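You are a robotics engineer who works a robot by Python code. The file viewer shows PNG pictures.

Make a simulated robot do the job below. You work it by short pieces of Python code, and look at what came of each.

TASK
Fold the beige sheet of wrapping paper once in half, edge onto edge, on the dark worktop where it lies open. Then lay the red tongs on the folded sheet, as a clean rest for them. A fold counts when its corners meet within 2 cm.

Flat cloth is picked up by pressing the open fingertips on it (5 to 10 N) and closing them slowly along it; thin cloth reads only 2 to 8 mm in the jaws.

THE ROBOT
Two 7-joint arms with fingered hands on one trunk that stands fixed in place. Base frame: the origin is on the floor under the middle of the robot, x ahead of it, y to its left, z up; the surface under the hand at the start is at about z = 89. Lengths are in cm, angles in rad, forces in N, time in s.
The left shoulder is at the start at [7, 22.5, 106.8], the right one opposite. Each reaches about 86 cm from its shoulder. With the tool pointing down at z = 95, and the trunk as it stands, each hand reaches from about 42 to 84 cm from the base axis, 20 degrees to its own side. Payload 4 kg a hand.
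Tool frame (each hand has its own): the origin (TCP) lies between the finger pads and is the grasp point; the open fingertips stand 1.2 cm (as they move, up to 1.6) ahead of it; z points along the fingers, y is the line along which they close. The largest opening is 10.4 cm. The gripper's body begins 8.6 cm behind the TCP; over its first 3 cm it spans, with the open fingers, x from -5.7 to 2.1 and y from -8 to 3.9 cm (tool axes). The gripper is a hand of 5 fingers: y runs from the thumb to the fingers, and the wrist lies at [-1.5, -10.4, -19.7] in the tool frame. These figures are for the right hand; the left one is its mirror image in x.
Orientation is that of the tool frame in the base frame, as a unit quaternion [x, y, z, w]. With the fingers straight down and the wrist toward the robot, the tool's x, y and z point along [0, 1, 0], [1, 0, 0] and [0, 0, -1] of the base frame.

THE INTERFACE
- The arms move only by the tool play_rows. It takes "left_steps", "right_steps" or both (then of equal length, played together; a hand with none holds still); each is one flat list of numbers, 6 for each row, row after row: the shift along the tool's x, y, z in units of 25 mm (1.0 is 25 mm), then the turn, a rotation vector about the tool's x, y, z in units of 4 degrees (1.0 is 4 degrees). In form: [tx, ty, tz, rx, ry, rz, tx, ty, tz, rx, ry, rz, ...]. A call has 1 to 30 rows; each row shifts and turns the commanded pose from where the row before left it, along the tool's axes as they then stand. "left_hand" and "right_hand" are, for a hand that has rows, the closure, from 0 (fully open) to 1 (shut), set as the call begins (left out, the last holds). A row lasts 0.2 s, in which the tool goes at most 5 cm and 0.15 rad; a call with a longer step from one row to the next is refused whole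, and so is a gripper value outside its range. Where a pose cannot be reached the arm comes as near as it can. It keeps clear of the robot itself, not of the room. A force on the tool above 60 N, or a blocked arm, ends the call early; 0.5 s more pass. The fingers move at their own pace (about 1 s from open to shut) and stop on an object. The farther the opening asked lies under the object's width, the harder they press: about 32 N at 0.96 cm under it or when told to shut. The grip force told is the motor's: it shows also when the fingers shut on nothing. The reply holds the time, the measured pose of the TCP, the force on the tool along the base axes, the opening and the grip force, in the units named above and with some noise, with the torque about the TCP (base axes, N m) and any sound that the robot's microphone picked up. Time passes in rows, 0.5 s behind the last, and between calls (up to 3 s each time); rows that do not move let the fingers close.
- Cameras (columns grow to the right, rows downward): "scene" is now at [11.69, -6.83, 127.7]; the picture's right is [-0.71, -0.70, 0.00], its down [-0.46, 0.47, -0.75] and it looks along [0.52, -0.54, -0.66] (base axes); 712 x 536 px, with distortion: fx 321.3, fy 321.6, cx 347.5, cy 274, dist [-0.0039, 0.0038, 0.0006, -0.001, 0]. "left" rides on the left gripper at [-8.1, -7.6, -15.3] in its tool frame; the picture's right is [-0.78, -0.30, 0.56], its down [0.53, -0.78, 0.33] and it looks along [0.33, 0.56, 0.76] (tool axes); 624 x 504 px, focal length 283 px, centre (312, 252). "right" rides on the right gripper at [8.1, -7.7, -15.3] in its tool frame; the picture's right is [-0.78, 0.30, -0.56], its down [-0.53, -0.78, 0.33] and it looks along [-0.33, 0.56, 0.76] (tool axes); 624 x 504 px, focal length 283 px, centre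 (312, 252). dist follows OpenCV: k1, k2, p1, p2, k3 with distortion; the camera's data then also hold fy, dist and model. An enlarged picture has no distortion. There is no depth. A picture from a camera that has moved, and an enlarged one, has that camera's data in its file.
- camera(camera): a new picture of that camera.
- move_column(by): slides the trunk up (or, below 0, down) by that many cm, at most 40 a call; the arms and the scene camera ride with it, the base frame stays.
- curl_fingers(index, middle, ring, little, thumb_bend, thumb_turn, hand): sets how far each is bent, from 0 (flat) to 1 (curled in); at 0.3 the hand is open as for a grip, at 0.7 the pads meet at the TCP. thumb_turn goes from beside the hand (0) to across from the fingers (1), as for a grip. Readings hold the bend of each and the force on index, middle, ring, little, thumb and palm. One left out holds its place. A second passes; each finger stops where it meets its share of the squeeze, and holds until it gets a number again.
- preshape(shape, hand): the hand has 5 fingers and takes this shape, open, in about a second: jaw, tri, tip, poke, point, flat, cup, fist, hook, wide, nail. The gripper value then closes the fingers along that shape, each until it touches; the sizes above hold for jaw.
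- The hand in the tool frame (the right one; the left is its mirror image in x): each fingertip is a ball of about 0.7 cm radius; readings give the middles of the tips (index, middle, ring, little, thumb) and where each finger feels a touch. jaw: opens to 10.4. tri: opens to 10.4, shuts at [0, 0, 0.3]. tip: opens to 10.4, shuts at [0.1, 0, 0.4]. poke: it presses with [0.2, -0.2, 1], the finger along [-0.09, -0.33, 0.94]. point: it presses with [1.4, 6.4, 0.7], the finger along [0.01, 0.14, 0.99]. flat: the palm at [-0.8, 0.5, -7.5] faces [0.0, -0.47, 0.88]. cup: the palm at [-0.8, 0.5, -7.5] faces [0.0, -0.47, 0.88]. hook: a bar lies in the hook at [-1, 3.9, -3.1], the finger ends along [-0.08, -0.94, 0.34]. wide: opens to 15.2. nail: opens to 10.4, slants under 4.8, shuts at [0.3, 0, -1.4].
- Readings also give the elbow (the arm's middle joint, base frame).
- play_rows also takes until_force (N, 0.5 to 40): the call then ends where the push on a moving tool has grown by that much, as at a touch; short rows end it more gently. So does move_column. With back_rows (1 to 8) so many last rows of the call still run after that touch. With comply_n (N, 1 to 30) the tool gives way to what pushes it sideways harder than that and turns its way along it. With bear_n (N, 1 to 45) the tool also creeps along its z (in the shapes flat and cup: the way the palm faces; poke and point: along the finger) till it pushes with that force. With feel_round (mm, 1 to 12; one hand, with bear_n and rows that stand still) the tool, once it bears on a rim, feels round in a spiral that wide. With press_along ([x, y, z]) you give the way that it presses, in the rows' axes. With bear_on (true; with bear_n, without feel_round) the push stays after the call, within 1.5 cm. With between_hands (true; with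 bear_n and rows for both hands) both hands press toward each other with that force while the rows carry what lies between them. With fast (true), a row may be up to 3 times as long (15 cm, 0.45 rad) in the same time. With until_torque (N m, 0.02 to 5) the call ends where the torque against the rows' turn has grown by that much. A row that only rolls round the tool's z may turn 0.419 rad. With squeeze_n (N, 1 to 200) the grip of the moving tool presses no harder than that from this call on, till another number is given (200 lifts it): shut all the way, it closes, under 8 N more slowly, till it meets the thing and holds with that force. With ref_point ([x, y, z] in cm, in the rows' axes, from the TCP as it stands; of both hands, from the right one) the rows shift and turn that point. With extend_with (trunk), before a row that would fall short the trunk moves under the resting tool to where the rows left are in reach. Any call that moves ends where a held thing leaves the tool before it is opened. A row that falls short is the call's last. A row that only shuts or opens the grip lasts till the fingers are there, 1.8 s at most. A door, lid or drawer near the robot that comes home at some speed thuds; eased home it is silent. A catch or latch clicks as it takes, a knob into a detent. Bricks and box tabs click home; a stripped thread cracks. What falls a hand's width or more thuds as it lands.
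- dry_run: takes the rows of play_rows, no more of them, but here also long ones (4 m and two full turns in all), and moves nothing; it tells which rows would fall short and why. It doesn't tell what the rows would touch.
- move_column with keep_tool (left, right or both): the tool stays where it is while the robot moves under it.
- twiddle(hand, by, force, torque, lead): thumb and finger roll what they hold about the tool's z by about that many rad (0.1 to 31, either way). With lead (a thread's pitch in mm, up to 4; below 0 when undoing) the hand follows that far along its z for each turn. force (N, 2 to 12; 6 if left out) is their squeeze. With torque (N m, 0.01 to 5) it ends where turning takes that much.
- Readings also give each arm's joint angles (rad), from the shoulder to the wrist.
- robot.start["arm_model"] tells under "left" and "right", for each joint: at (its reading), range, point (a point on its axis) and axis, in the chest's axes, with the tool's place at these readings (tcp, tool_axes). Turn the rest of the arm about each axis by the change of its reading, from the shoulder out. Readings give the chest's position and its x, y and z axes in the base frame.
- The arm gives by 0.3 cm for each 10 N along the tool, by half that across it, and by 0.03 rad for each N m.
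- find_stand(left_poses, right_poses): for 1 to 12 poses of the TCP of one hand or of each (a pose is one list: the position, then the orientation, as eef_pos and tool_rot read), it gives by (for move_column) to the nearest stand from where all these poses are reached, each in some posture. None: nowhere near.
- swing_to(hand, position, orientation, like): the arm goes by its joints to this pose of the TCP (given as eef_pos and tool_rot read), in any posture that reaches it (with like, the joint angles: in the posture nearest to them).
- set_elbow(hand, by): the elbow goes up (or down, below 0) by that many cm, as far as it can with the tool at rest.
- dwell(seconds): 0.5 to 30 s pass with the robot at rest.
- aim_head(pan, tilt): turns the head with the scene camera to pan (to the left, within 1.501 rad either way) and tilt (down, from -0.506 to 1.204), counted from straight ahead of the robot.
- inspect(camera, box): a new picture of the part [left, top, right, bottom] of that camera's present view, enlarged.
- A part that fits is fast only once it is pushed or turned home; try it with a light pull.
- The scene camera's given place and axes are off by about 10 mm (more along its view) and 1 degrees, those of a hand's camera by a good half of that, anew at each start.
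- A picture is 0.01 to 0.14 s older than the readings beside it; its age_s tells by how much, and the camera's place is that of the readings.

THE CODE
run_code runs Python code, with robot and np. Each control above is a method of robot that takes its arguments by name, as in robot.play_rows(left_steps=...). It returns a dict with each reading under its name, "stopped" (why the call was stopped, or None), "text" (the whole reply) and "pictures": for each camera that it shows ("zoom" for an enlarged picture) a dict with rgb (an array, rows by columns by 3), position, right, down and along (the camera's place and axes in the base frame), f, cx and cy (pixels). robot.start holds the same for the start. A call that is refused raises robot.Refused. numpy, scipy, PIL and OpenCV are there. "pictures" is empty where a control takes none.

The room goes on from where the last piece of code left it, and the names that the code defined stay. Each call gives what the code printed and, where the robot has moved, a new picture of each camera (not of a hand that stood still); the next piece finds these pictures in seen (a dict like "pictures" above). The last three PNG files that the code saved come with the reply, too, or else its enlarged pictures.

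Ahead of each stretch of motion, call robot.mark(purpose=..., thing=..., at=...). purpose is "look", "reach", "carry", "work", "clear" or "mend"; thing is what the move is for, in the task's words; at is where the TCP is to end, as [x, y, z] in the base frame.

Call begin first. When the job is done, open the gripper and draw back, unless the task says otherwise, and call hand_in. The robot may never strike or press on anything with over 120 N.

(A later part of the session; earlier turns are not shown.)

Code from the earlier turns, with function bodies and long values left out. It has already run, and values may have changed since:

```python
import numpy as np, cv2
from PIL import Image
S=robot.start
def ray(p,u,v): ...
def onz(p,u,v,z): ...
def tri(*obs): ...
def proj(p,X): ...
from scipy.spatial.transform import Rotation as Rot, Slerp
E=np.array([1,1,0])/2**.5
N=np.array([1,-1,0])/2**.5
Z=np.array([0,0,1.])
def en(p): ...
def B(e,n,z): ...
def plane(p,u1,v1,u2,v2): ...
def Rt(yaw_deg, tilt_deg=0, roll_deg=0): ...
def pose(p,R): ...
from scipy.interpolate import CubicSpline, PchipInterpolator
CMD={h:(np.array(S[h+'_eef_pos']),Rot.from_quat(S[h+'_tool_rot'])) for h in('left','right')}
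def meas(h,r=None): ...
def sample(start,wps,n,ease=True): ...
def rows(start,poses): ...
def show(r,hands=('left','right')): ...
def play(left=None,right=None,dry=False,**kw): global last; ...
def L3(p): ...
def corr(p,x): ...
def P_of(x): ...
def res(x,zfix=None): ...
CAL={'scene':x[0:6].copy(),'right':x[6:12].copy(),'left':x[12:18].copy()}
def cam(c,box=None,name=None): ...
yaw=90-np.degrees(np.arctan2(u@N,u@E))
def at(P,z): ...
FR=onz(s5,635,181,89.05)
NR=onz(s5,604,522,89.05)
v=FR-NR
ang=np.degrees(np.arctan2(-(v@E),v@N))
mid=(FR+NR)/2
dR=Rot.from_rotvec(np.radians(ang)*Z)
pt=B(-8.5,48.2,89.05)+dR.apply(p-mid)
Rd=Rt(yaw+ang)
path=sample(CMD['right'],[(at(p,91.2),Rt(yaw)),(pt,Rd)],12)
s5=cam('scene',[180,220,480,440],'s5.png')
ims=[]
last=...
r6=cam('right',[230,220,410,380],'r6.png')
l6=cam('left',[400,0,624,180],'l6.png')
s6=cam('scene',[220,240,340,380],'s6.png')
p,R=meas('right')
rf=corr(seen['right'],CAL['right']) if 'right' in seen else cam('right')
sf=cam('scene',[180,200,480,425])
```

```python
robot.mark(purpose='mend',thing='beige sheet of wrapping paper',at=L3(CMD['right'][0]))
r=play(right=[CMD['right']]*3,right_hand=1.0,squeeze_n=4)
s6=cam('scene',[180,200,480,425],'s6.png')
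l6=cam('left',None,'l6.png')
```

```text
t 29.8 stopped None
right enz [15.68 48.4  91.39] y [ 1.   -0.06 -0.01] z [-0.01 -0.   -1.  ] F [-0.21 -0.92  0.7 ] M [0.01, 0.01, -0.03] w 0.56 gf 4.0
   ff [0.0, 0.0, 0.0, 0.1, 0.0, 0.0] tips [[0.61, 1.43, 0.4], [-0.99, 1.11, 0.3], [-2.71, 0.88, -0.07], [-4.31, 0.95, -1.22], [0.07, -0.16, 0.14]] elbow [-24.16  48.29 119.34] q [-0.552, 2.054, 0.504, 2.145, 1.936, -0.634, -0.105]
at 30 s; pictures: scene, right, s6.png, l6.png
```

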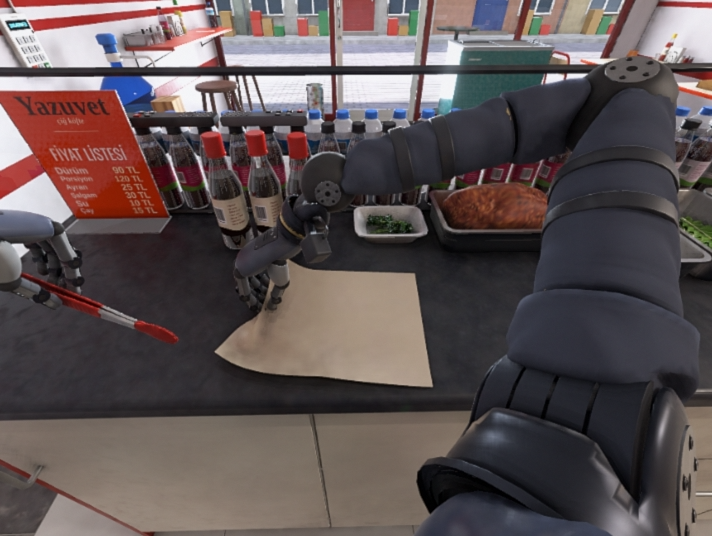

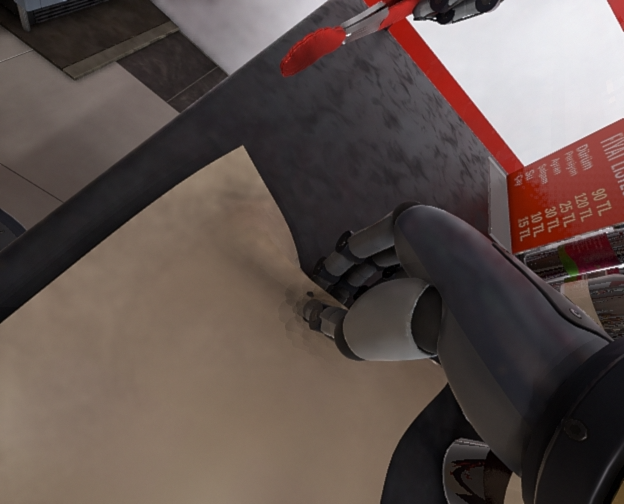

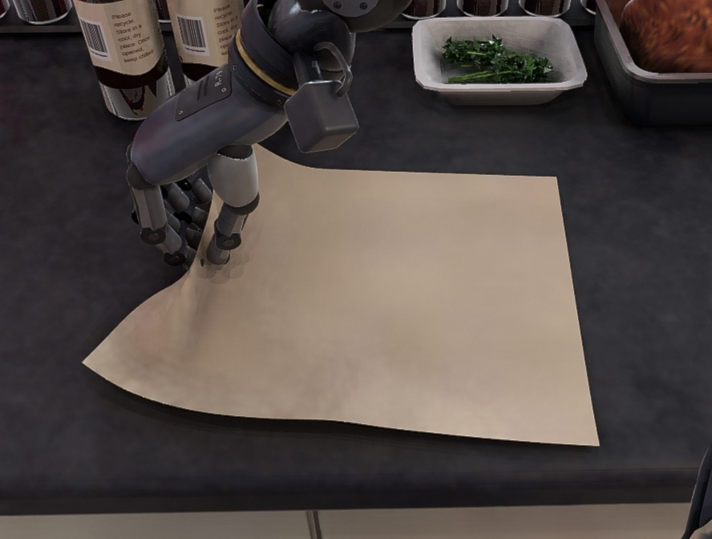

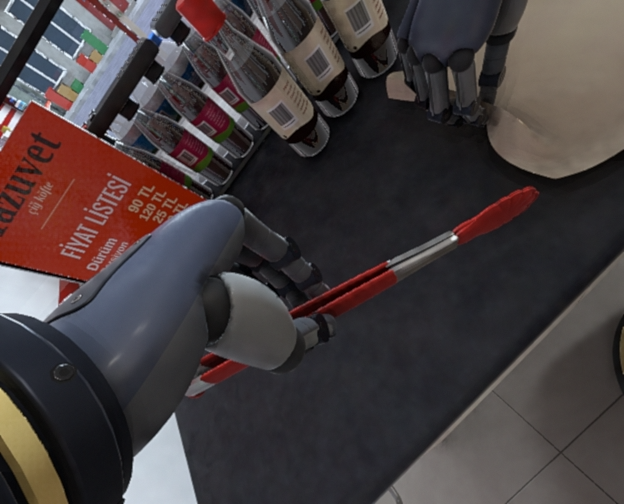

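```python
s6c={k:onz(s6,*v,89.05) for k,v in {'FR':(556,177),'NR':(599,446)}.items()}
print({k:en(v) for k,v in s6c.items()})
CMD['right']=meas('right')
tg=(B(14.5,48.4,99),Rt(92,25))
path=sample(CMD['right'],[(B(15.8,48.4,95),Rt(93,10)),tg],10)
play(right=path,dry=True)
robot.mark(purpose='work',thing='beige sheet of wrapping paper',at=L3(tg[0]))
r=play(right=path)
s7=cam('scene',[180,180,480,425],'s7.png')
l7=cam('left',None,'l7.png')
```

```text
{'FR': array([-9.24, 58.25, 89.05]), 'NR': array([-7.74, 35.13, 89.05])}
every row is in reach
right fingertips at the last pose, as now bent (base frame): [[45.0, -22.5, 99.2], [46.1, -23.8, 99.2], [47.0, -25.2, 99.4], [47.9, -26.5, 100.5], [44.4, -23.9, 98.7]]
t 32.5 stopped None
right enz [14.57 48.29 99.11] y [ 0.9  -0.03  0.42] z [ 0.42 -0.01 -0.91] F [ 0.28  0.14 -0.3 ] M [0.03, -0.04, 0.01] w 0.6 gf 3.7
   ff [0.1, 0.0, 0.0, 0.0, 0.0, 0.0] tips [[0.62, 1.22, 0.24], [-1.08, 1.01, 0.22], [-2.75, 0.69, 0.07], [-4.22, 0.94, -1.17], [0.04, -0.31, 0.12]] elbow [-33.47  45.5  106.16] q [-0.302, 1.536, 0.532, 2.26, 1.871, -0.696, -0.204]
at 33 s; pictures: scene, right, s7.png, l7.png
```

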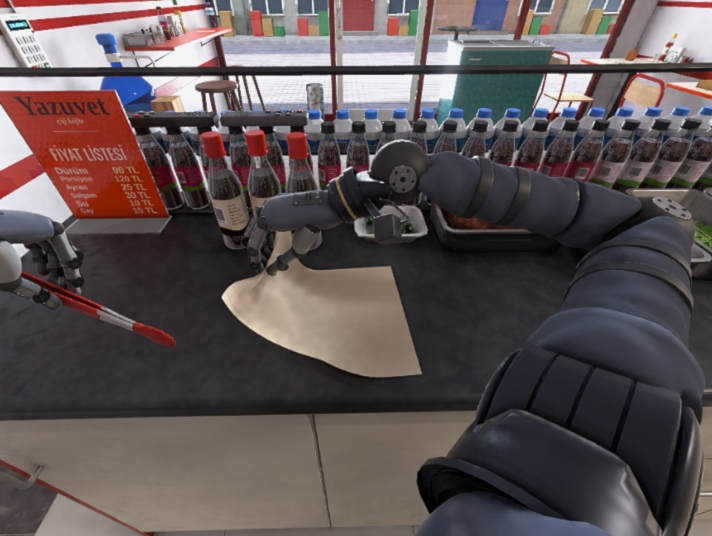

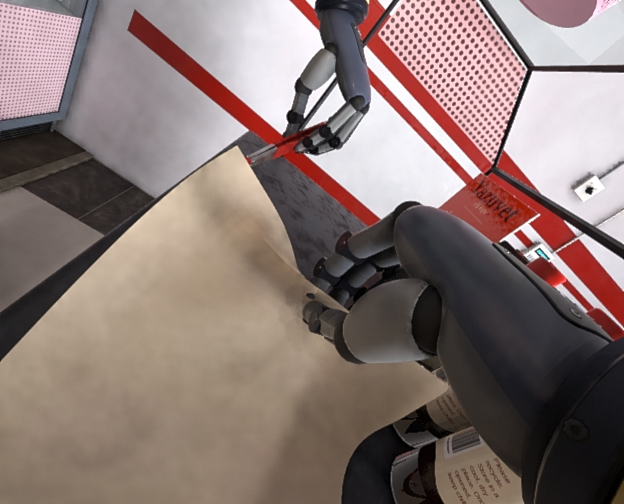

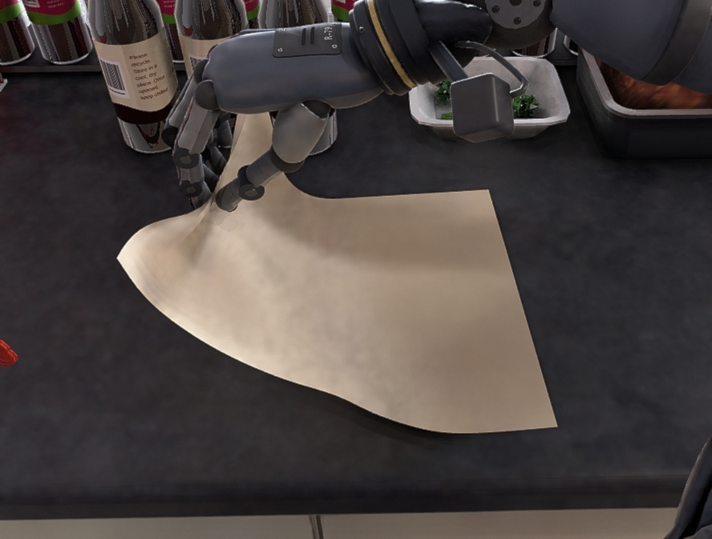

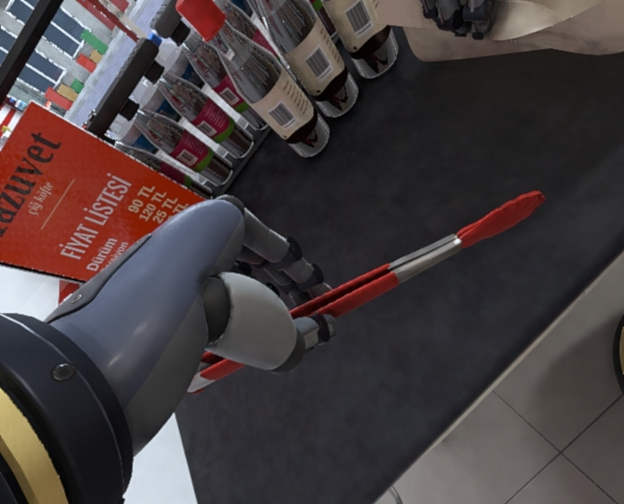

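```python
print({k:en(onz(s7,*v,89.05)) for k,v in {'FR':(489,190),'NR':(557,427)}.items()})
tg=(B(8,48,102.5),Rt(92,55))
path=sample(CMD['right'],[(B(12,48.2,101.5),Rt(92,42)),tg],10)
play(right=path,dry=True)
robot.mark(purpose='work',thing='beige sheet of wrapping paper',at=L3(tg[0]))
r=play(right=path)
s8=cam('scene',[180,180,480,425],'s8.png')
l8=cam('left',None,'l8.png')
```

```text
{'FR': array([-5.02, 60.45, 89.05]), 'NR': array([-6.64, 37.09, 89.05])}
every row is in reach
right fingertips at the last pose, as now bent (base frame): [[39.8, -27.1, 103.3], [41.0, -28.3, 103.1], [41.9, -29.7, 103.0], [42.4, -31.5, 103.9], [39.5, -28.1, 102.1]]
t 34.2 stopped stopped in row 7 (right hand): the arm was blocked (forearm on something outside); the commanded pose is now the measured one
right enz [ 12.61  48.1  101.37] y [ 0.77 -0.04  0.64] z [ 0.64 -0.02 -0.77] F [-0.42 -0.85 -0.2 ] M [0.0, 0.0, -0.03] w 0.6 gf 3.6
   ff [0.0, 0.0, 0.0, 0.0, 0.1, 0.0] tips [[0.62, 1.22, 0.24], [-1.08, 1.01, 0.22], [-2.75, 0.69, 0.07], [-4.22, 0.94, -1.17], [0.04, -0.31, 0.12]] elbow [-33.93  41.51  95.24] q [-0.286, 1.175, 0.642, 2.302, 1.902, -0.775, -0.384]
at 34 s; pictures: scene, right, s8.png, l8.png
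```

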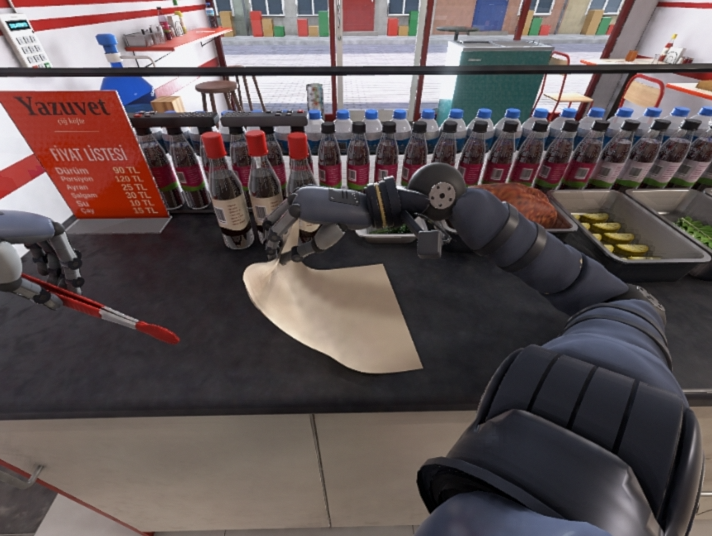

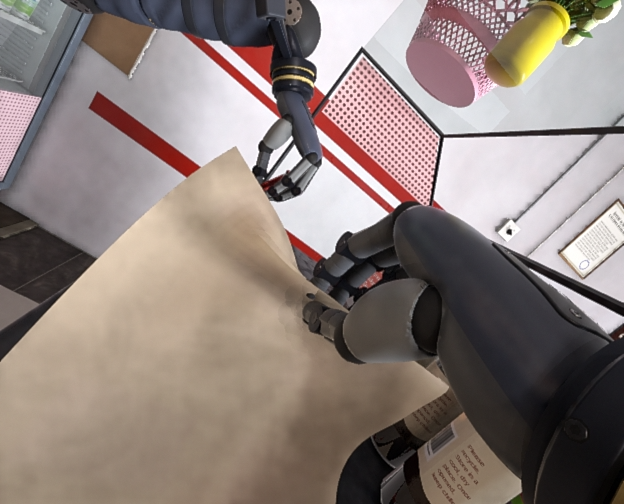

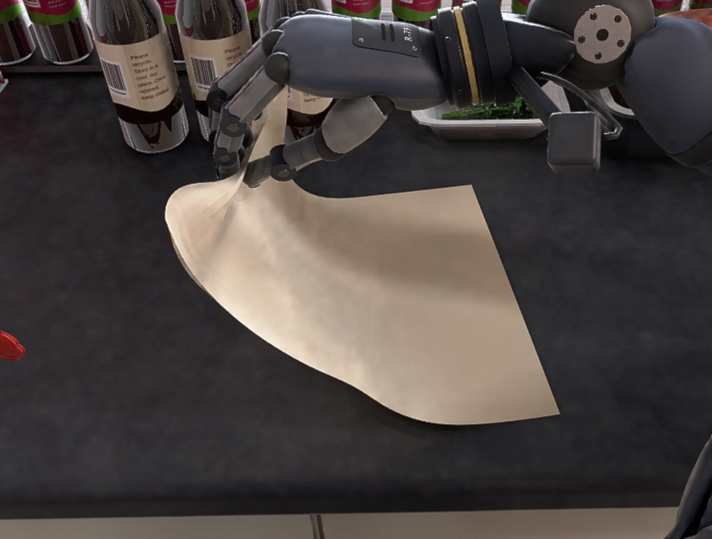

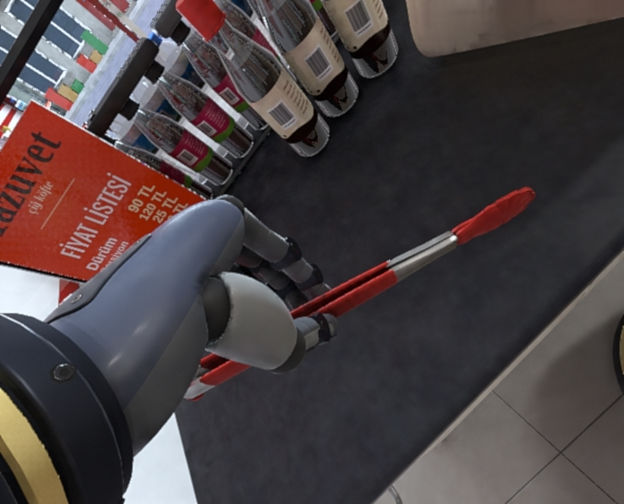

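```python
robot.mark(purpose='mend',thing='beige sheet of wrapping paper',at=L3(meas('right')[0]))
r=robot.set_elbow(hand='right',by=20);last=r;show(r);print(r['text'][-400:])
CMD['right']=meas('right')
AM=S['arm_model']
def fk(h,q,chest=None):
    m=AM[h];chest=np.array(last['chest position']) if chest is None else np.array(chest)
    T=np.eye(4);pts=[];axs=[]
    for i in range(7):
        a_=np.array(m['axis'][i]);p_=np.array(m['point'][i])
        pts.append(T[:3,:3]@p_+T[:3,3]+chest);axs.append(T[:3,:3]@a_)
        Rm=Rot.from_rotvec(a_/np.linalg.norm(a_)*(q[i]-m['at'][i])).as_matrix();Ti=np.eye(4);Ti[:3,:3]=Rm;Ti[:3,3]=p_-Rm@p_
        T=T@Ti
    return T[:3,:3]@np.array(m['tcp'])+T[:3,3]+chest,Rot.from_matrix(T[:3,:3]@np.array(m['tool_axes']).T),np.array(pts),np.array(axs)
def ik(h,q,p,R,chest=None):
    q=np.array(q,float)
    for it in range(40):
        t,Rq,pts,axs=fk(h,q,chest)
        e=np.r_[(p-t)/100,(R*Rq.inv()).as_rotvec()]
        if np.linalg.norm(e)<1e-5:break
        J=np.vstack([np.cross(axs,t-pts).T/100,axs.T])
        q=q+J.T@np.linalg.solve(J@J.T+1e-5*np.eye(6),e)*min(1,0.1/np.linalg.norm(e))
    return q,pts,np.linalg.norm(e)
def predict(h,path,q=None,chest=None,every=1):
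    q=last[h+'_joint angles'] if q is None else q
    for i,(p,R) in enumerate(path):
        q,pts,e=ik(h,q,p,R,chest)
        if i%every==0 or i==len(path)-1: print(i,'elbow',en(pts[3]),'wrist',en(pts[5]),'q',q,'err %.3f'%e)
    return q
print(en(fk('right',last['right_joint angles'])[0]))
predict('right',path[:7],q=[-0.302, 1.536, 0.532, 2.26, 1.871, -0.696, -0.204])
```

```text
t 36.0 stopped None
left enz [ 38.88  42.05 100.96] y [-0.34  0.94  0.01] z [ 0.    0.01 -1.  ] F [-0.92 -0.21 -1.2 ] M [0.0, -0.03, 0.03] w 0.2 gf 31.8
   ff [18.6, 9.3, 1.0, 0.1, 28.7, 0.0] tips [[-0.62, 0.61, 0.29], [1.13, 0.46, 0.25], [2.72, 0.7, -0.15], [4.3, 1.27, -1.35], [0.07, -1.43, 0.36]] elbow [ 49.75   4.95 107.96] q [1.587, 0.339, -1.148, 1.417, 1.553, -1.347, -0.061]
right enz [ 12.57  48.2  101.28] y [ 0.77 -0.04  0.64] z [ 0.64 -0.02 -0.77] F [-0.21 -0.21  0.1 ] M [-0.01, 0.0, 0.08] w 0.6 gf 4.0
   ff [0.0, 0.0, 0.0, 0.0, 0.0, 0.0] tips [[0.62, 1.22, 0.24], [-1.08, 1.01, 0.22], [-2.75, 0.69, 0.07], [-4.22, 0.94, -1.17], [0.04, -0.31, 0.12]] elbow [-37.22  40.76 103.72] q [-1.08, 1.356, 1.262, 2.302, 2.21, -0.51, -0.613]
 1.356, 1.262, 2.302, 2.21, -0.51, -0.613]
right_elbow: [2.51, -55.14, 103.72]
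right hand out of reach, approached as far as the arm can: row 1
the right forearm leant on something, up to 16 N
trunk travel left (down, up): [-56.4, 37.6]
chest position: [0.02, -0.06, 106.63]
chest axes: [[1.0, 0.0, -0.0004], [0.0, 1.0, 0.0002], [0.0004, -0.0002, 1.0]]
head pan, tilt: [-0.796, 0.723]
stops so far: 1
[ 12.46  48.14 101.35]
0 elbow [-33.41  45.12 104.94] wrist [ -3.71  50.52 112.25] q [-0.3   1.5   0.54  2.26  1.88 -0.71 -0.22] err 0.000
1 elbow [-33.72  44.64 103.09] wrist [ -4.51  50.52 111.88] q [-0.29  1.44  0.56  2.27  1.88 -0.72 -0.24] err 0.000
2 elbow [-33.98  43.88 100.63] wrist [ -5.58  50.5  111.33] q [-0.28  1.36  0.58  2.28  1.88 -0.74 -0.28] err 0.000
3 elbow [-34.12  42.81  97.84] wrist [ -6.86  50.48 110.59] q [-0.28  1.27  0.61  2.29  1.89 -0.76 -0.32] err 0.000
4 elbow [-34.1   41.49  95.03] wrist [ -8.22  50.45 109.68] q [-0.29  1.17  0.65  2.3   1.91 -0.78 -0.37] err 0.000
5 elbow [-33.9   39.99  92.38] wrist [ -9.57  50.42 108.64] q [-0.29  1.08  0.68  2.31  1.94 -0.8  -0.43] err 0.000
6 elbow [-33.55  38.36  89.94] wrist [-10.99  50.38 107.59] q [-0.3   0.99  0.72  2.31  1.97 -0.83 -0.5 ] err 0.000
at 36 s; pictures: scene
```

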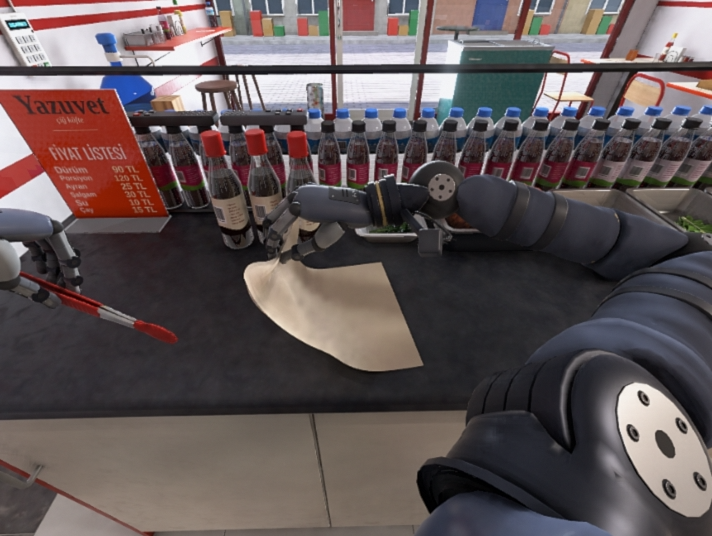

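```python
sa=cam('scene',[0,220,200,370],'sa.png');la=cam('left',None,'la.png');sb=cam('scene',[220,200,380,380],'sb.png');ra=cam('right',None)
```

```text
at 36 s; pictures: sa.png, la.png, sb.png
```

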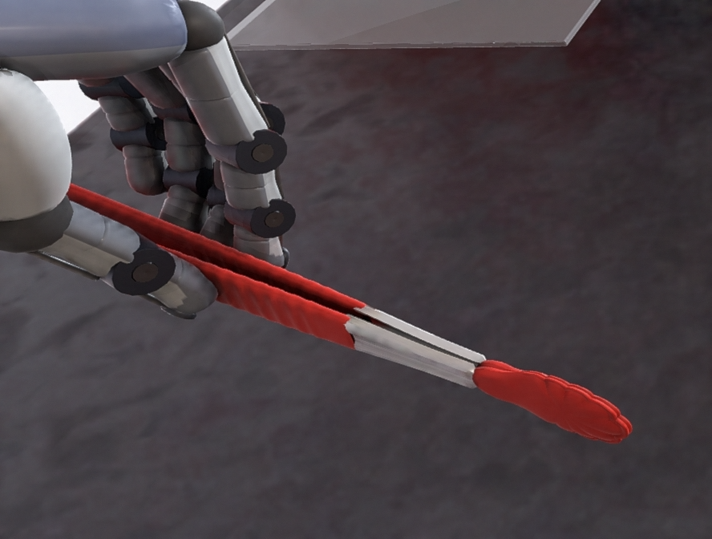

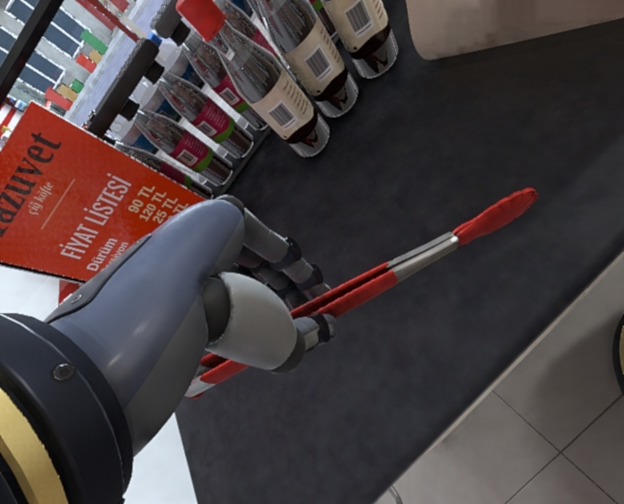

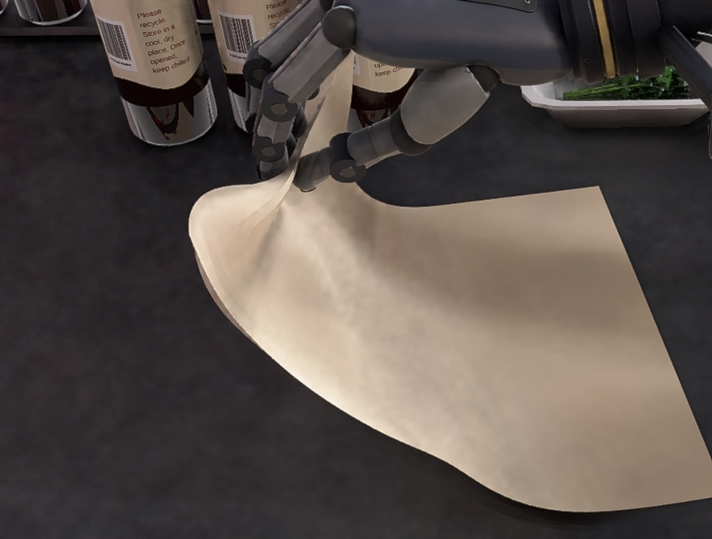

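```python
T,e_=tri((sa,632,429),(la,537,194));p,R=meas('left');print('tip',en(T),e_,R.inv().apply(T-p))
T2,e_=tri((sa,478,371),(la,454,238));print('neck',en(T2),e_,R.inv().apply(T2-p))
for uv in[(190,228),(196,250),(200,200)]:
    X,e_=tri((sb,*uv),(ra,237,147));print('NL?',uv,en(X),e_,proj(la,X))
print({k:en(onz(sb,*v,89.05)) for k,v in {'FR':(598,186),'far liftoff':(420,207),'near liftoff':(590,512)}.items()})
for t in(18,22,26,30,34):
    o,d=ray(ra,450,390);X=o+t*d;print('FL ray',en(X),proj(sb,X),proj(la,X))
Image.fromarray(ra['rgb']).save('ra.png')
```

```text
tip [24.65 37.75 96.75] [0.06, 0.06] [-14.87   0.75   4.14]
neck [29.92 39.17 98.32] [0.11, 0.11] [-9.43  0.32  2.59]
NL? (190, 228) [ 14.46  38.4  106.35] [0.04, 0.04] [ 751.2  -195.92]
NL? (196, 250) [ 14.32  38.15 106.06] [0.36, 0.36] [ 760.34 -189.73]
NL? (200, 200) [ 14.    38.73 106.77] [0.5, 0.5] [ 754.8  -223.87]
{'FR': array([-3.19, 61.55, 89.05]), 'far liftoff': array([ 8.37, 59.69, 89.05]), 'near liftoff': array([-0.6 , 37.57, 89.05])}
FL ray [  7.41  54.28 103.96] [416.02  48.77] [ 474.09 -136.06]
FL ray [  9.74  57.4  103.03] [375.66  33.42] [421.89 -82.09]
FL ray [ 12.07  60.51 102.11] [339.74  19.76] [381.4  -40.22]
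FL ray [ 14.4   63.63 101.18] [307.55   7.51] [349.08  -6.8 ]
FL ray [ 16.73  66.75 100.26] [278.55  -3.52] [322.67  20.5 ]
at 36 s; pictures: ra.png
```

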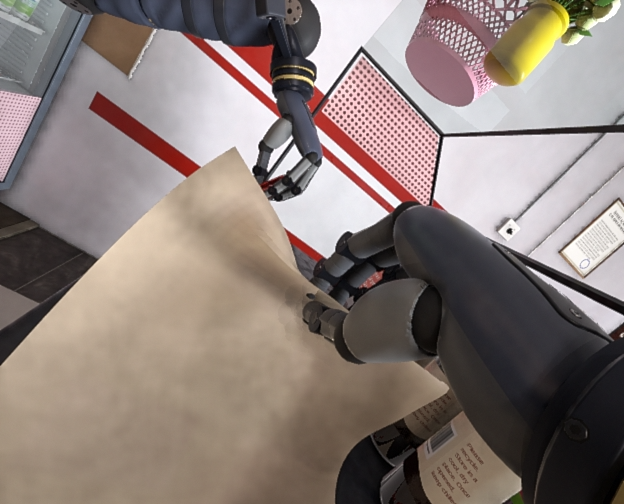

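```python
CMD['left']=meas('left')
Rs=Rt(-10,0,-13)
path=sample(CMD['left'],[(B(44,47,96),Rt(-12,0,-11)),(B(45,48,91.6),Rs)],8)
predict('left',path,every=4)
play(left=path,dry=True)
robot.mark(purpose='carry',thing='red tongs',at=L3(B(45,48,90.4)))
r=play(left=path)
r=play(left=[(B(45,48,z),Rs) for z in(91.1,90.7,90.4,90.1,89.9)],until_force=2.0)
sa=cam('scene',[0,220,200,370],'sa.png')
```

```text
0 elbow [ 49.58   5.37 107.75] wrist [ 44.93  33.43 120.24] q [ 1.58  0.32 -1.15  1.36  1.56 -1.34 -0.08] err 0.000
4 elbow [ 47.59   8.48 105.76] wrist [ 51.35  37.9  114.96] q [ 1.52  0.21 -1.14  0.99  1.61 -1.3  -0.2 ] err 0.000
7 elbow [ 47.1    8.94 103.66] wrist [ 52.62  38.73 110.48] q [ 1.45  0.19 -1.15  0.92  1.61 -1.24 -0.24] err 0.000
every row is in reach
left fingertips at the last pose, as now bent (base frame): [[65.6, -3.0, 91.3], [66.9, -1.9, 91.1], [68.3, -1.1, 91.1], [70.2, -0.6, 91.9], [64.9, -0.9, 91.3]]
t 37.3 stopped stopped in row 5 (left hand): the held thing left the tool; the commanded pose is now the measured one
left enz [42.12 45.01 98.99] y [-0.26  0.97  0.  ] z [-0.12 -0.03 -0.99] F [ 0.99 -0.99  0.9 ] M [0.01, -0.04, 0.02] w 0.0 gf 32.5
   ff [0.1, 0.1, 0.0, 0.1, 0.0, 0.1] tips [[-0.57, 0.26, 0.36], [0.8, -0.14, 0.17], [2.69, 0.18, -0.18], [4.27, 1.13, -1.39], [-0.09, -0.32, -0.02]] elbow [ 48.88   6.99 106.78] q [1.546, 0.262, -1.124, 1.157, 1.581, -1.34, -0.138]
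Traceback (most recent call last):
  File "code27", line 9, in <module>
    r=play(left=[(B(45,48,z),Rs) for z in(91.1,90.7,90.4,90.1,89.9)],until_force=2.0)
  File "code5", line 35, in play
    r=robot.play_rows(**args,**kw);last=r
Refused: row 1 steps farther than a row can; nothing moved
at 37 s; pictures: scene, left
```

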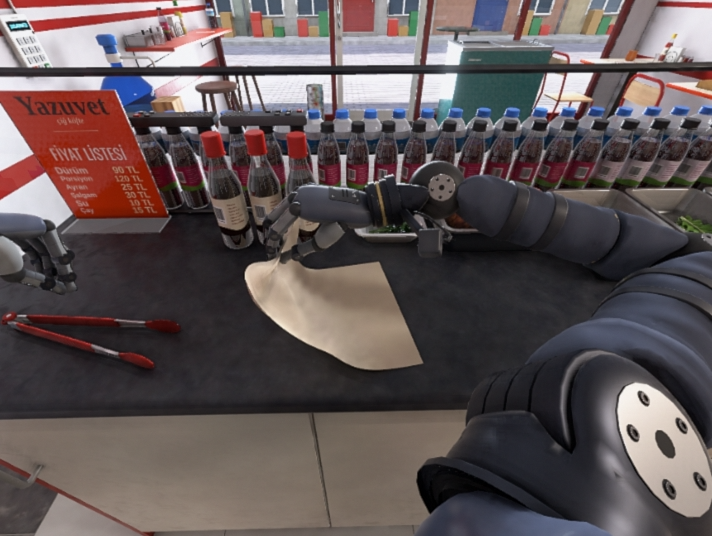

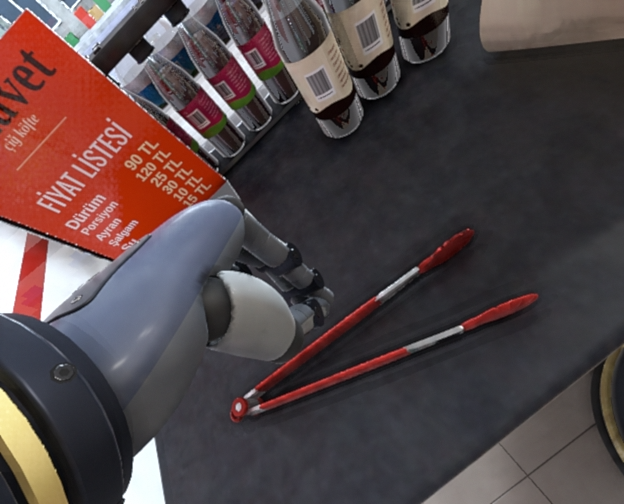

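```python
sf=corr(seen['scene'],CAL['scene']);lf=corr(seen['left'],CAL['left'])
for k,(a_,b_) in {'pivot':((11,317),(242,404)),'tipfar':((181,328),(473,231)),'tipnear':((155,366),(538,296))}.items():
    X,e_=tri((sf,*a_),(lf,*b_));print(k,en(X),e_)
sb=cam('scene',[225,215,345,305],'sb.png');rb=cam('right',[130,120,370,320],'rb.png')
```

```text
pivot [55.3 46.6 91.6] [0.16, 0.16]
tipfar [29.07 44.91 90.36] [0.16, 0.16]
tipnear [30.24 38.26 90.23] [0.09, 0.09]
at 37 s; pictures: sb.png, rb.png
```

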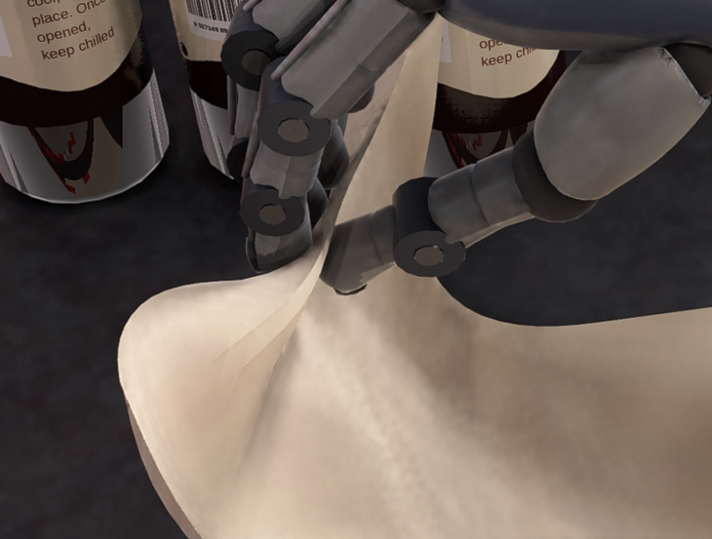

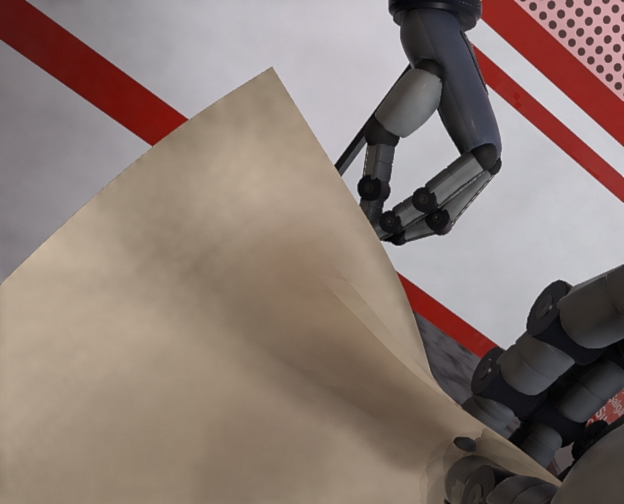

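```python
def curve(pa,A,pb,Bp):
    Bp=np.array(Bp,float);t=np.linspace(0,len(Bp)-1,300);f=PchipInterpolator(np.arange(len(Bp)),Bp)
    for uv in A:
        best=min(((tri((pa,*uv),(pb,*q))) for q in f(t)),key=lambda z:z[1][0])
        print(uv,en(best[0]),best[1])
sb0=cam('scene',[220,200,380,380])
print('left edge')
curve(rb,[(272,67),(300,112),(335,168),(370,220),(398,270),(415,322),(432,376)],sb,[(124,392),(118,365),(124,330),(145,300),(190,286),(250,278),(290,262),(315,243)])
print('near edge')
curve(ra,[(236,147),(200,170),(160,199),(125,233),(100,259),(50,313),(0,366)],sb0,[(190,228),(196,248),(222,297),(260,343),(350,410),(440,457),(540,507),(600,512)])
```

```text
left edge
(272, 67) [ 14.29  38.07 106.21] [0.0, 0.0]
(300, 112) [ 14.67  39.08 105.75] [0.0, 0.0]
(335, 168) [ 15.06  40.48 105.13] [0.0, 0.0]
(370, 220) [ 15.31  41.96 104.56] [0.0, 0.0]
(398, 270) [ 15.22  43.32 103.95] [0.0, 0.0]
(415, 322) [ 15.32  44.61 103.03] [0.0, 0.0]
(432, 376) [ 15.34  45.99 102.01] [0.0, 0.0]
near edge
(236, 147) [ 14.4   38.34 106.29] [0.0, 0.0]
(200, 170) [ 13.74  37.56 104.14] [0.01, 0.01]
(160, 199) [ 12.49  36.93 101.9 ] [0.01, 0.01]
(125, 233) [11.05 36.74 99.96] [0.02, 0.02]
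(100, 259) [10.08 36.7  98.72] [0.02, 0.02]
(50, 313) [ 8.15 36.71 96.64] [0.02, 0.02]
(0, 366) [ 6.45 36.71 95.11] [0.02, 0.02]
at 37 s; pictures: 105_zoom.png
```

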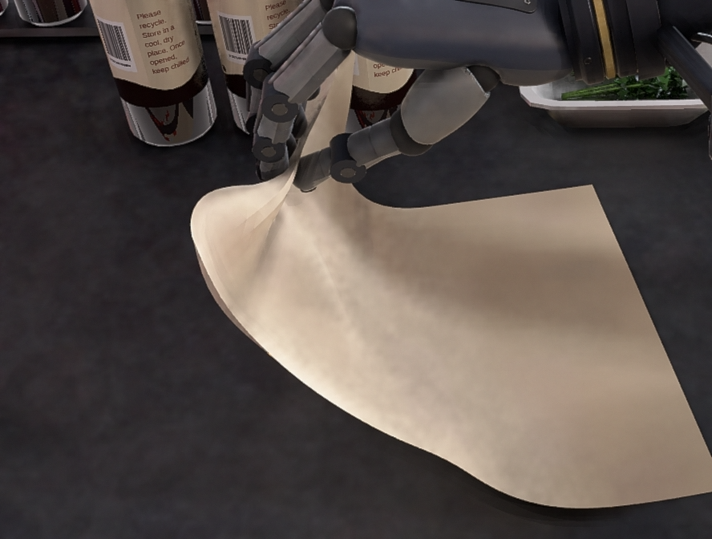

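```python
def V(e,n,z): v=B(e,n,z);return v/np.linalg.norm(v)
def Ryz(y,z):
    y=y/np.linalg.norm(y);z=z-(z@y)*y;z/=np.linalg.norm(z);return Rot.from_matrix(np.array([np.cross(y,z),y,z]).T)
Rh=Ryz(V(-0.91,0.16,0.38),V(-0.36,0.1,-0.93))
G=B(14.2,39.8,103.7)
print([en(v) for v in Rh.as_matrix().T])
for nm,X in {'NL':B(14.3,38.1,106.2),'e1':B(15.06,40.5,105.1),'e2':B(15.2,43.3,103.95),'n1':B(13.74,37.56,104.14),'n2':B(12.5,36.9,101.9),'Rindex tip':B(13.7,47.6,101.9),'Rindex pip':B(13.3,47.4,106.3),'Rmcp':B(10,47.4,109)}.items(): print(nm,Rh.inv().apply(X-G))
CMD['left']=meas('left')
pre=G-5.5*Rh.apply([0,0,1])
mid_R=Slerp([0,1],Rot.concatenate([CMD['left'][1],Rh]))(0.65)
pathL=sample(CMD['left'],[(B(28,40,109.5),mid_R),(pre,Rh)],16)
q=predict('left',pathL,every=4)
play(left=pathL,dry=True)
fold=sample((pre,Rh),[(G,Rh),(B(16,40,105),Rt(-90,5,0)),(B(9,40,100),Rt(-90,-25,0)),(B(3.5,40,92),Rt(-90,-45,0))],20)
q=predict('left',fold,q=q,every=3)
print('right')
pr=sample(CMD['right'],[(B(8,52,104),Rt(92,25)),(B(0,54,96),Rt(90,10)),(B(0,54,90.2),Rt(90,5))],14)
predict('right',pr,every=2)
```

```text
[array([0.19, 0.98, 0.03]), array([-0.91,  0.16,  0.38]), array([-0.37,  0.1 , -0.92])]
NL [-1.57  0.59 -2.52]
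e1 [ 0.89 -0.14 -1.54]
e2 [ 3.63 -0.26 -0.24]
n1 [-2.27  0.23 -0.46]
n2 [-3.22  0.4   2.  ]
Rindex tip [7.51 1.02 2.64]
Rindex pip [ 7.38  3.03 -1.3 ]
Rmcp [ 6.86  7.06 -2.58]
0 elbow [ 48.37   6.84 106.98] wrist [ 48.51  35.48 119.  ] q [ 1.55  0.26 -1.11  1.16  1.61 -1.35 -0.17] err 0.000
4 elbow [ 48.31   6.89 107.87] wrist [ 47.07  33.76 123.39] q [ 1.57  0.26 -1.    1.22  1.77 -1.43 -0.33] err 0.000
8 elbow [ 46.96   8.82 107.45] wrist [ 42.99  33.73 125.57] q [ 1.56  0.18 -0.89  1.29  1.93 -1.49 -0.51] err 0.000
12 elbow [ 44.27  11.93 105.48] wrist [ 36.8   35.67 124.06] q [ 1.5   0.06 -0.86  1.35  2.01 -1.48 -0.66] err 0.000
15 elbow [ 42.34  13.69 104.71] wrist [ 33.28  37.03 123.09] q [ 1.47 -0.02 -0.87  1.35  2.02 -1.46 -0.72] err 0.000
every row is in reach
left fingertips at the last pose, as now bent (base frame): [[38.7, -16.3, 108.5], [40.1, -16.8, 108.6], [41.6, -17.9, 109.1], [42.6, -19.2, 110.6], [39.5, -16.0, 108.7]]
0 elbow [ 42.28  13.68 103.97] wrist [ 32.81  37.14 121.98] q [ 1.45 -0.02 -0.88  1.37  2.01 -1.45 -0.73] err 0.000
3 elbow [ 41.91  13.59 101.44] wrist [ 31.27  37.59 118.04] q [ 1.38 -0.03 -0.93  1.42  1.96 -1.39 -0.74] err 0.000
6 elbow [ 40.03  15.6  105.93] wrist [ 29.99  40.4  121.71] q [ 1.51 -0.11 -0.96  1.23  2.   -1.59 -0.85] err 0.000
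9 elbow [ 36.92  17.33 110.58] wrist [ 23.72  41.63 124.72] q [ 1.66 -0.21 -1.06  1.15  1.93 -1.71 -0.85] err 0.000
12 elbow [ 31.77  19.34 112.82] wrist [ 12.56  41.5  123.06] q [ 1.75 -0.37 -1.21  1.16  1.81 -1.71 -0.74] err 0.000
15 elbow [ 26.19  20.75 113.22] wrist [  3.79  41.49 118.97] q [ 1.8  -0.54 -1.35  1.1   1.72 -1.72 -0.68] err 0.000
18 elbow [ 21.62  21.4  112.22] wrist [ -1.97  41.49 114.34] q [ 1.79 -0.68 -1.47  1.02  1.67 -1.72 -0.65] err 0.000
19 elbow [ 20.64  21.47 111.92] wrist [ -3.06  41.49 113.34] q [ 1.79 -0.71 -1.49  1.    1.66 -1.72 -0.65] err 0.000
right
0 elbow [-36.93  41.22 104.08] wrist [ -8.29  51.   111.09] q [-1.07  1.38  1.3   2.27  2.2  -0.57 -0.57] err 0.000
2 elbow [-36.35  41.99 104.73] wrist [ -9.06  52.72 114.99] q [-1.05  1.41  1.4   2.18  2.16 -0.79 -0.47] err 0.000
4 elbow [-35.83  42.63 105.29] wrist [-10.01  54.47 117.85] q [-1.03  1.44  1.46  2.09  2.14 -1.   -0.43] err 0.000
6 elbow [-36.82  41.39 104.41] wrist [-12.27  55.37 117.32] q [-1.04  1.39  1.47  2.06  2.11 -1.14 -0.47] err 0.000
8 elbow [-38.06  39.6  103.37] wrist [-13.91  55.52 114.68] q [-1.08  1.31  1.45  2.08  2.05 -1.19 -0.52] err 0.000
10 elbow [-38.2   39.42 103.47] wrist [-13.06  55.49 112.1 ] q [-1.12  1.31  1.39  2.1   1.98 -1.16 -0.53] err 0.000
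12 elbow [-38.21  39.44 103.64] wrist [-12.32  55.5  109.71] q [-1.16  1.31  1.34  2.11  1.93 -1.11 -0.54] err 0.000
13 elbow [-38.2   39.46 103.7 ] wrist [-12.13  55.5  108.94] q [-1.17  1.31  1.32  2.12  1.92 -1.1  -0.54] err 0.000
at 37 s; pictures: scene
```

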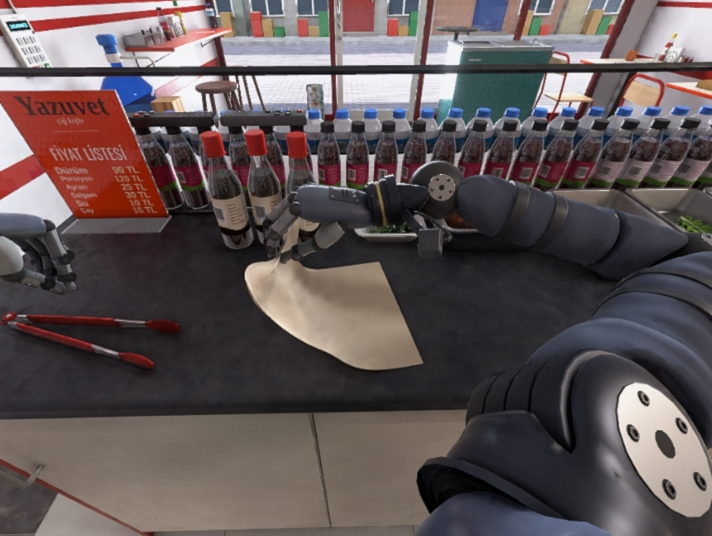

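```python
robot.mark(purpose='reach',thing='beige sheet of wrapping paper',at=L3(G))
r=play(left=pathL,left_hand=0.5,squeeze_n=4)
lc=cam('left',[200,150,450,420],'lc.png');rc=cam('right',[130,60,400,320],'rc.png');sc_=cam('scene',[180,180,380,380],'sc.png')
```

```text
t 40.9 stopped None
left enz [ 16.4   39.57 108.78] y [-0.91  0.17  0.38] z [-0.37  0.1  -0.92] F [0.   0.28 0.9 ] M [-0.01, -0.02, 0.04] w 5.1 gf 0.0
   ff [0.0, 0.0, 0.0, 0.0, 0.0, 0.0] tips [[-0.58, 3.3, 0.36], [1.02, 3.32, 0.38], [2.73, 3.34, 0.01], [4.3, 3.57, -1.2], [-0.02, -3.38, 0.29]] elbow [ 42.48  14.24 104.58] q [1.466, -0.028, -0.859, 1.347, 2.016, -1.471, -0.716]
at 41 s; pictures: scene, left, lc.png, rc.png, sc.png
```

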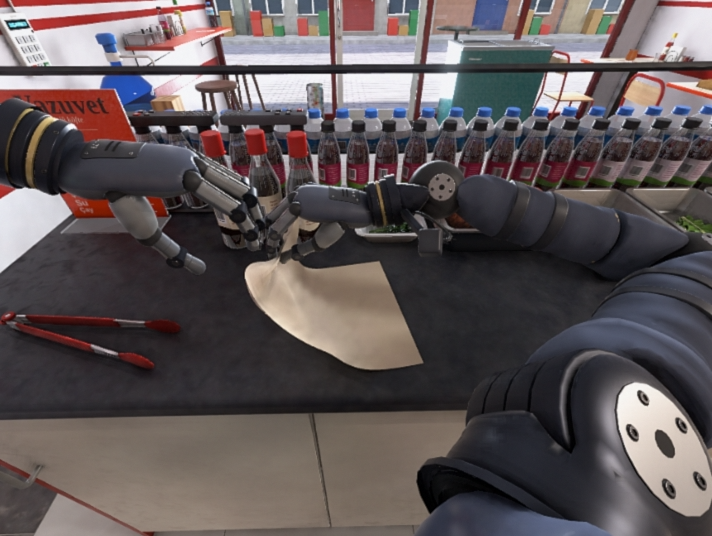

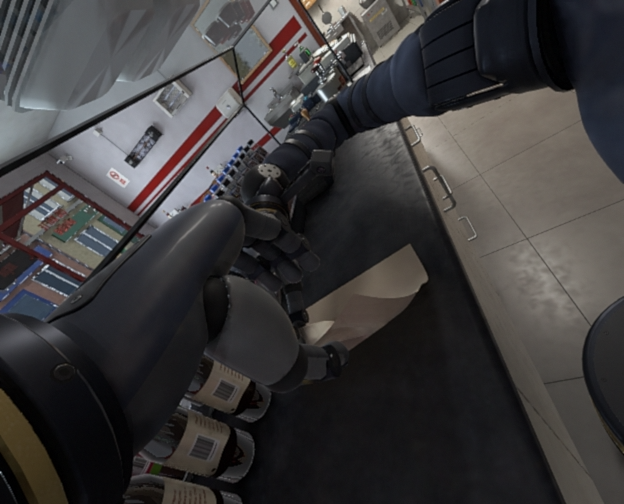

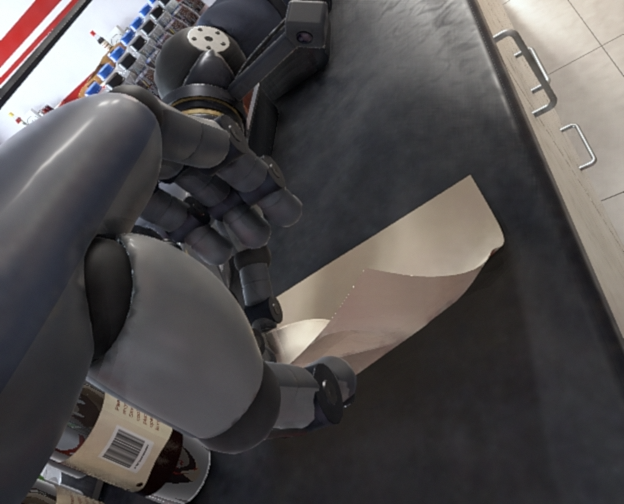

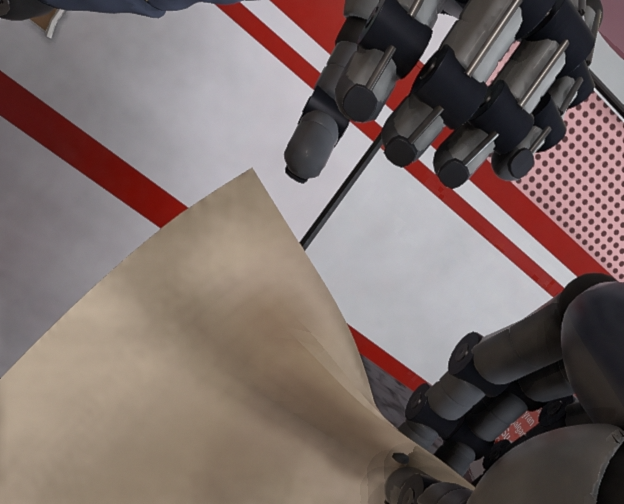

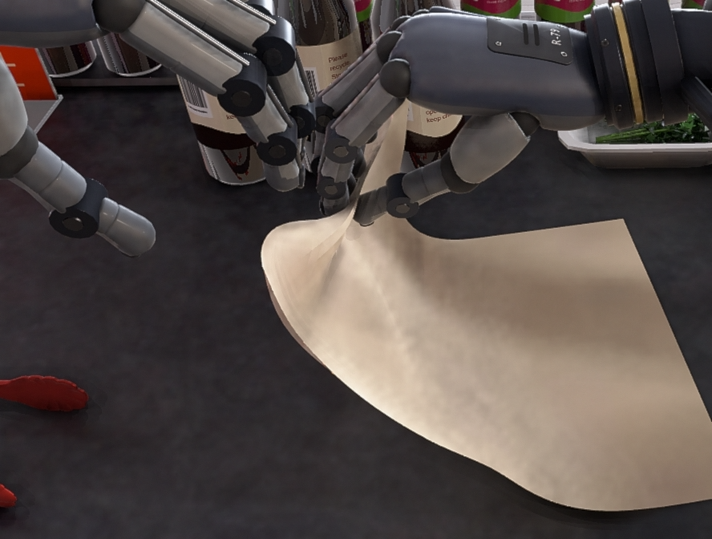

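```python
X,e_=tri((lc,365,268),(rc,252,168));print('NL',en(X),e_, Rh.inv().apply(X-G))
print('NR',en(onz(lc,471,175,89.05)))
X0=B(14.3,38.1,106.2)
G2=G+(X-X0)
print(en(G2))
if np.linalg.norm(X-X0)<1.2:
    r=play(left=sample(CMD['left'],[(G2,Rh)],5))
    if not r['stopped']:
        r=play(left=[CMD['left']]*2,left_hand=1.0,squeeze_n=4)
lc=cam('left',[200,150,450,420],'lc.png');rc=cam('right',[130,60,400,320],'rc.png');sc_=cam('scene',[180,180,380,380],'sc.png')
```

```text
NL [ 14.39  38.29 106.26] [0.06, 0.06] [-1.36  0.55 -2.59]
NR [-7.12 38.74 89.05]
[ 14.29  39.99 103.76]
t 42.4 stopped None
left enz [ 14.26  40.31 103.81] y [-0.91  0.17  0.38] z [-0.37  0.1  -0.92] F [0.35 0.49 0.4 ] M [-0.02, -0.02, 0.03] w 5.1 gf 0.1
   ff [0.1, 0.1, 0.0, 0.0, 0.0, 0.0] tips [[-0.58, 3.3, 0.36], [1.02, 3.32, 0.38], [2.73, 3.34, 0.01], [4.3, 3.57, -1.2], [-0.02, -3.38, 0.29]] elbow [ 42.36  13.89 102.02] q [1.389, -0.019, -0.958, 1.41, 1.986, -1.37, -0.752]
t 44.9 stopped None
left enz [ 14.26  40.04 103.86] y [-0.91  0.17  0.38] z [-0.37  0.1  -0.92] F [ 0.07  0.35 -0.3 ] M [0.04, 0.01, -0.05] w 0.0 gf 4.1
   ff [0.0, 0.0, 0.0, 0.1, 0.1, 0.0] tips [[-0.56, 0.3, 0.38], [1.13, 0.26, 0.49], [2.85, 0.1, 0.05], [4.28, 0.19, -1.39], [0.01, -1.2, 0.33]] elbow [ 42.31  13.64 102.18] q [1.388, -0.017, -0.956, 1.412, 1.986, -1.372, -0.752]
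at 47 s; pictures: scene, left, lc.png, rc.png, sc.png
```

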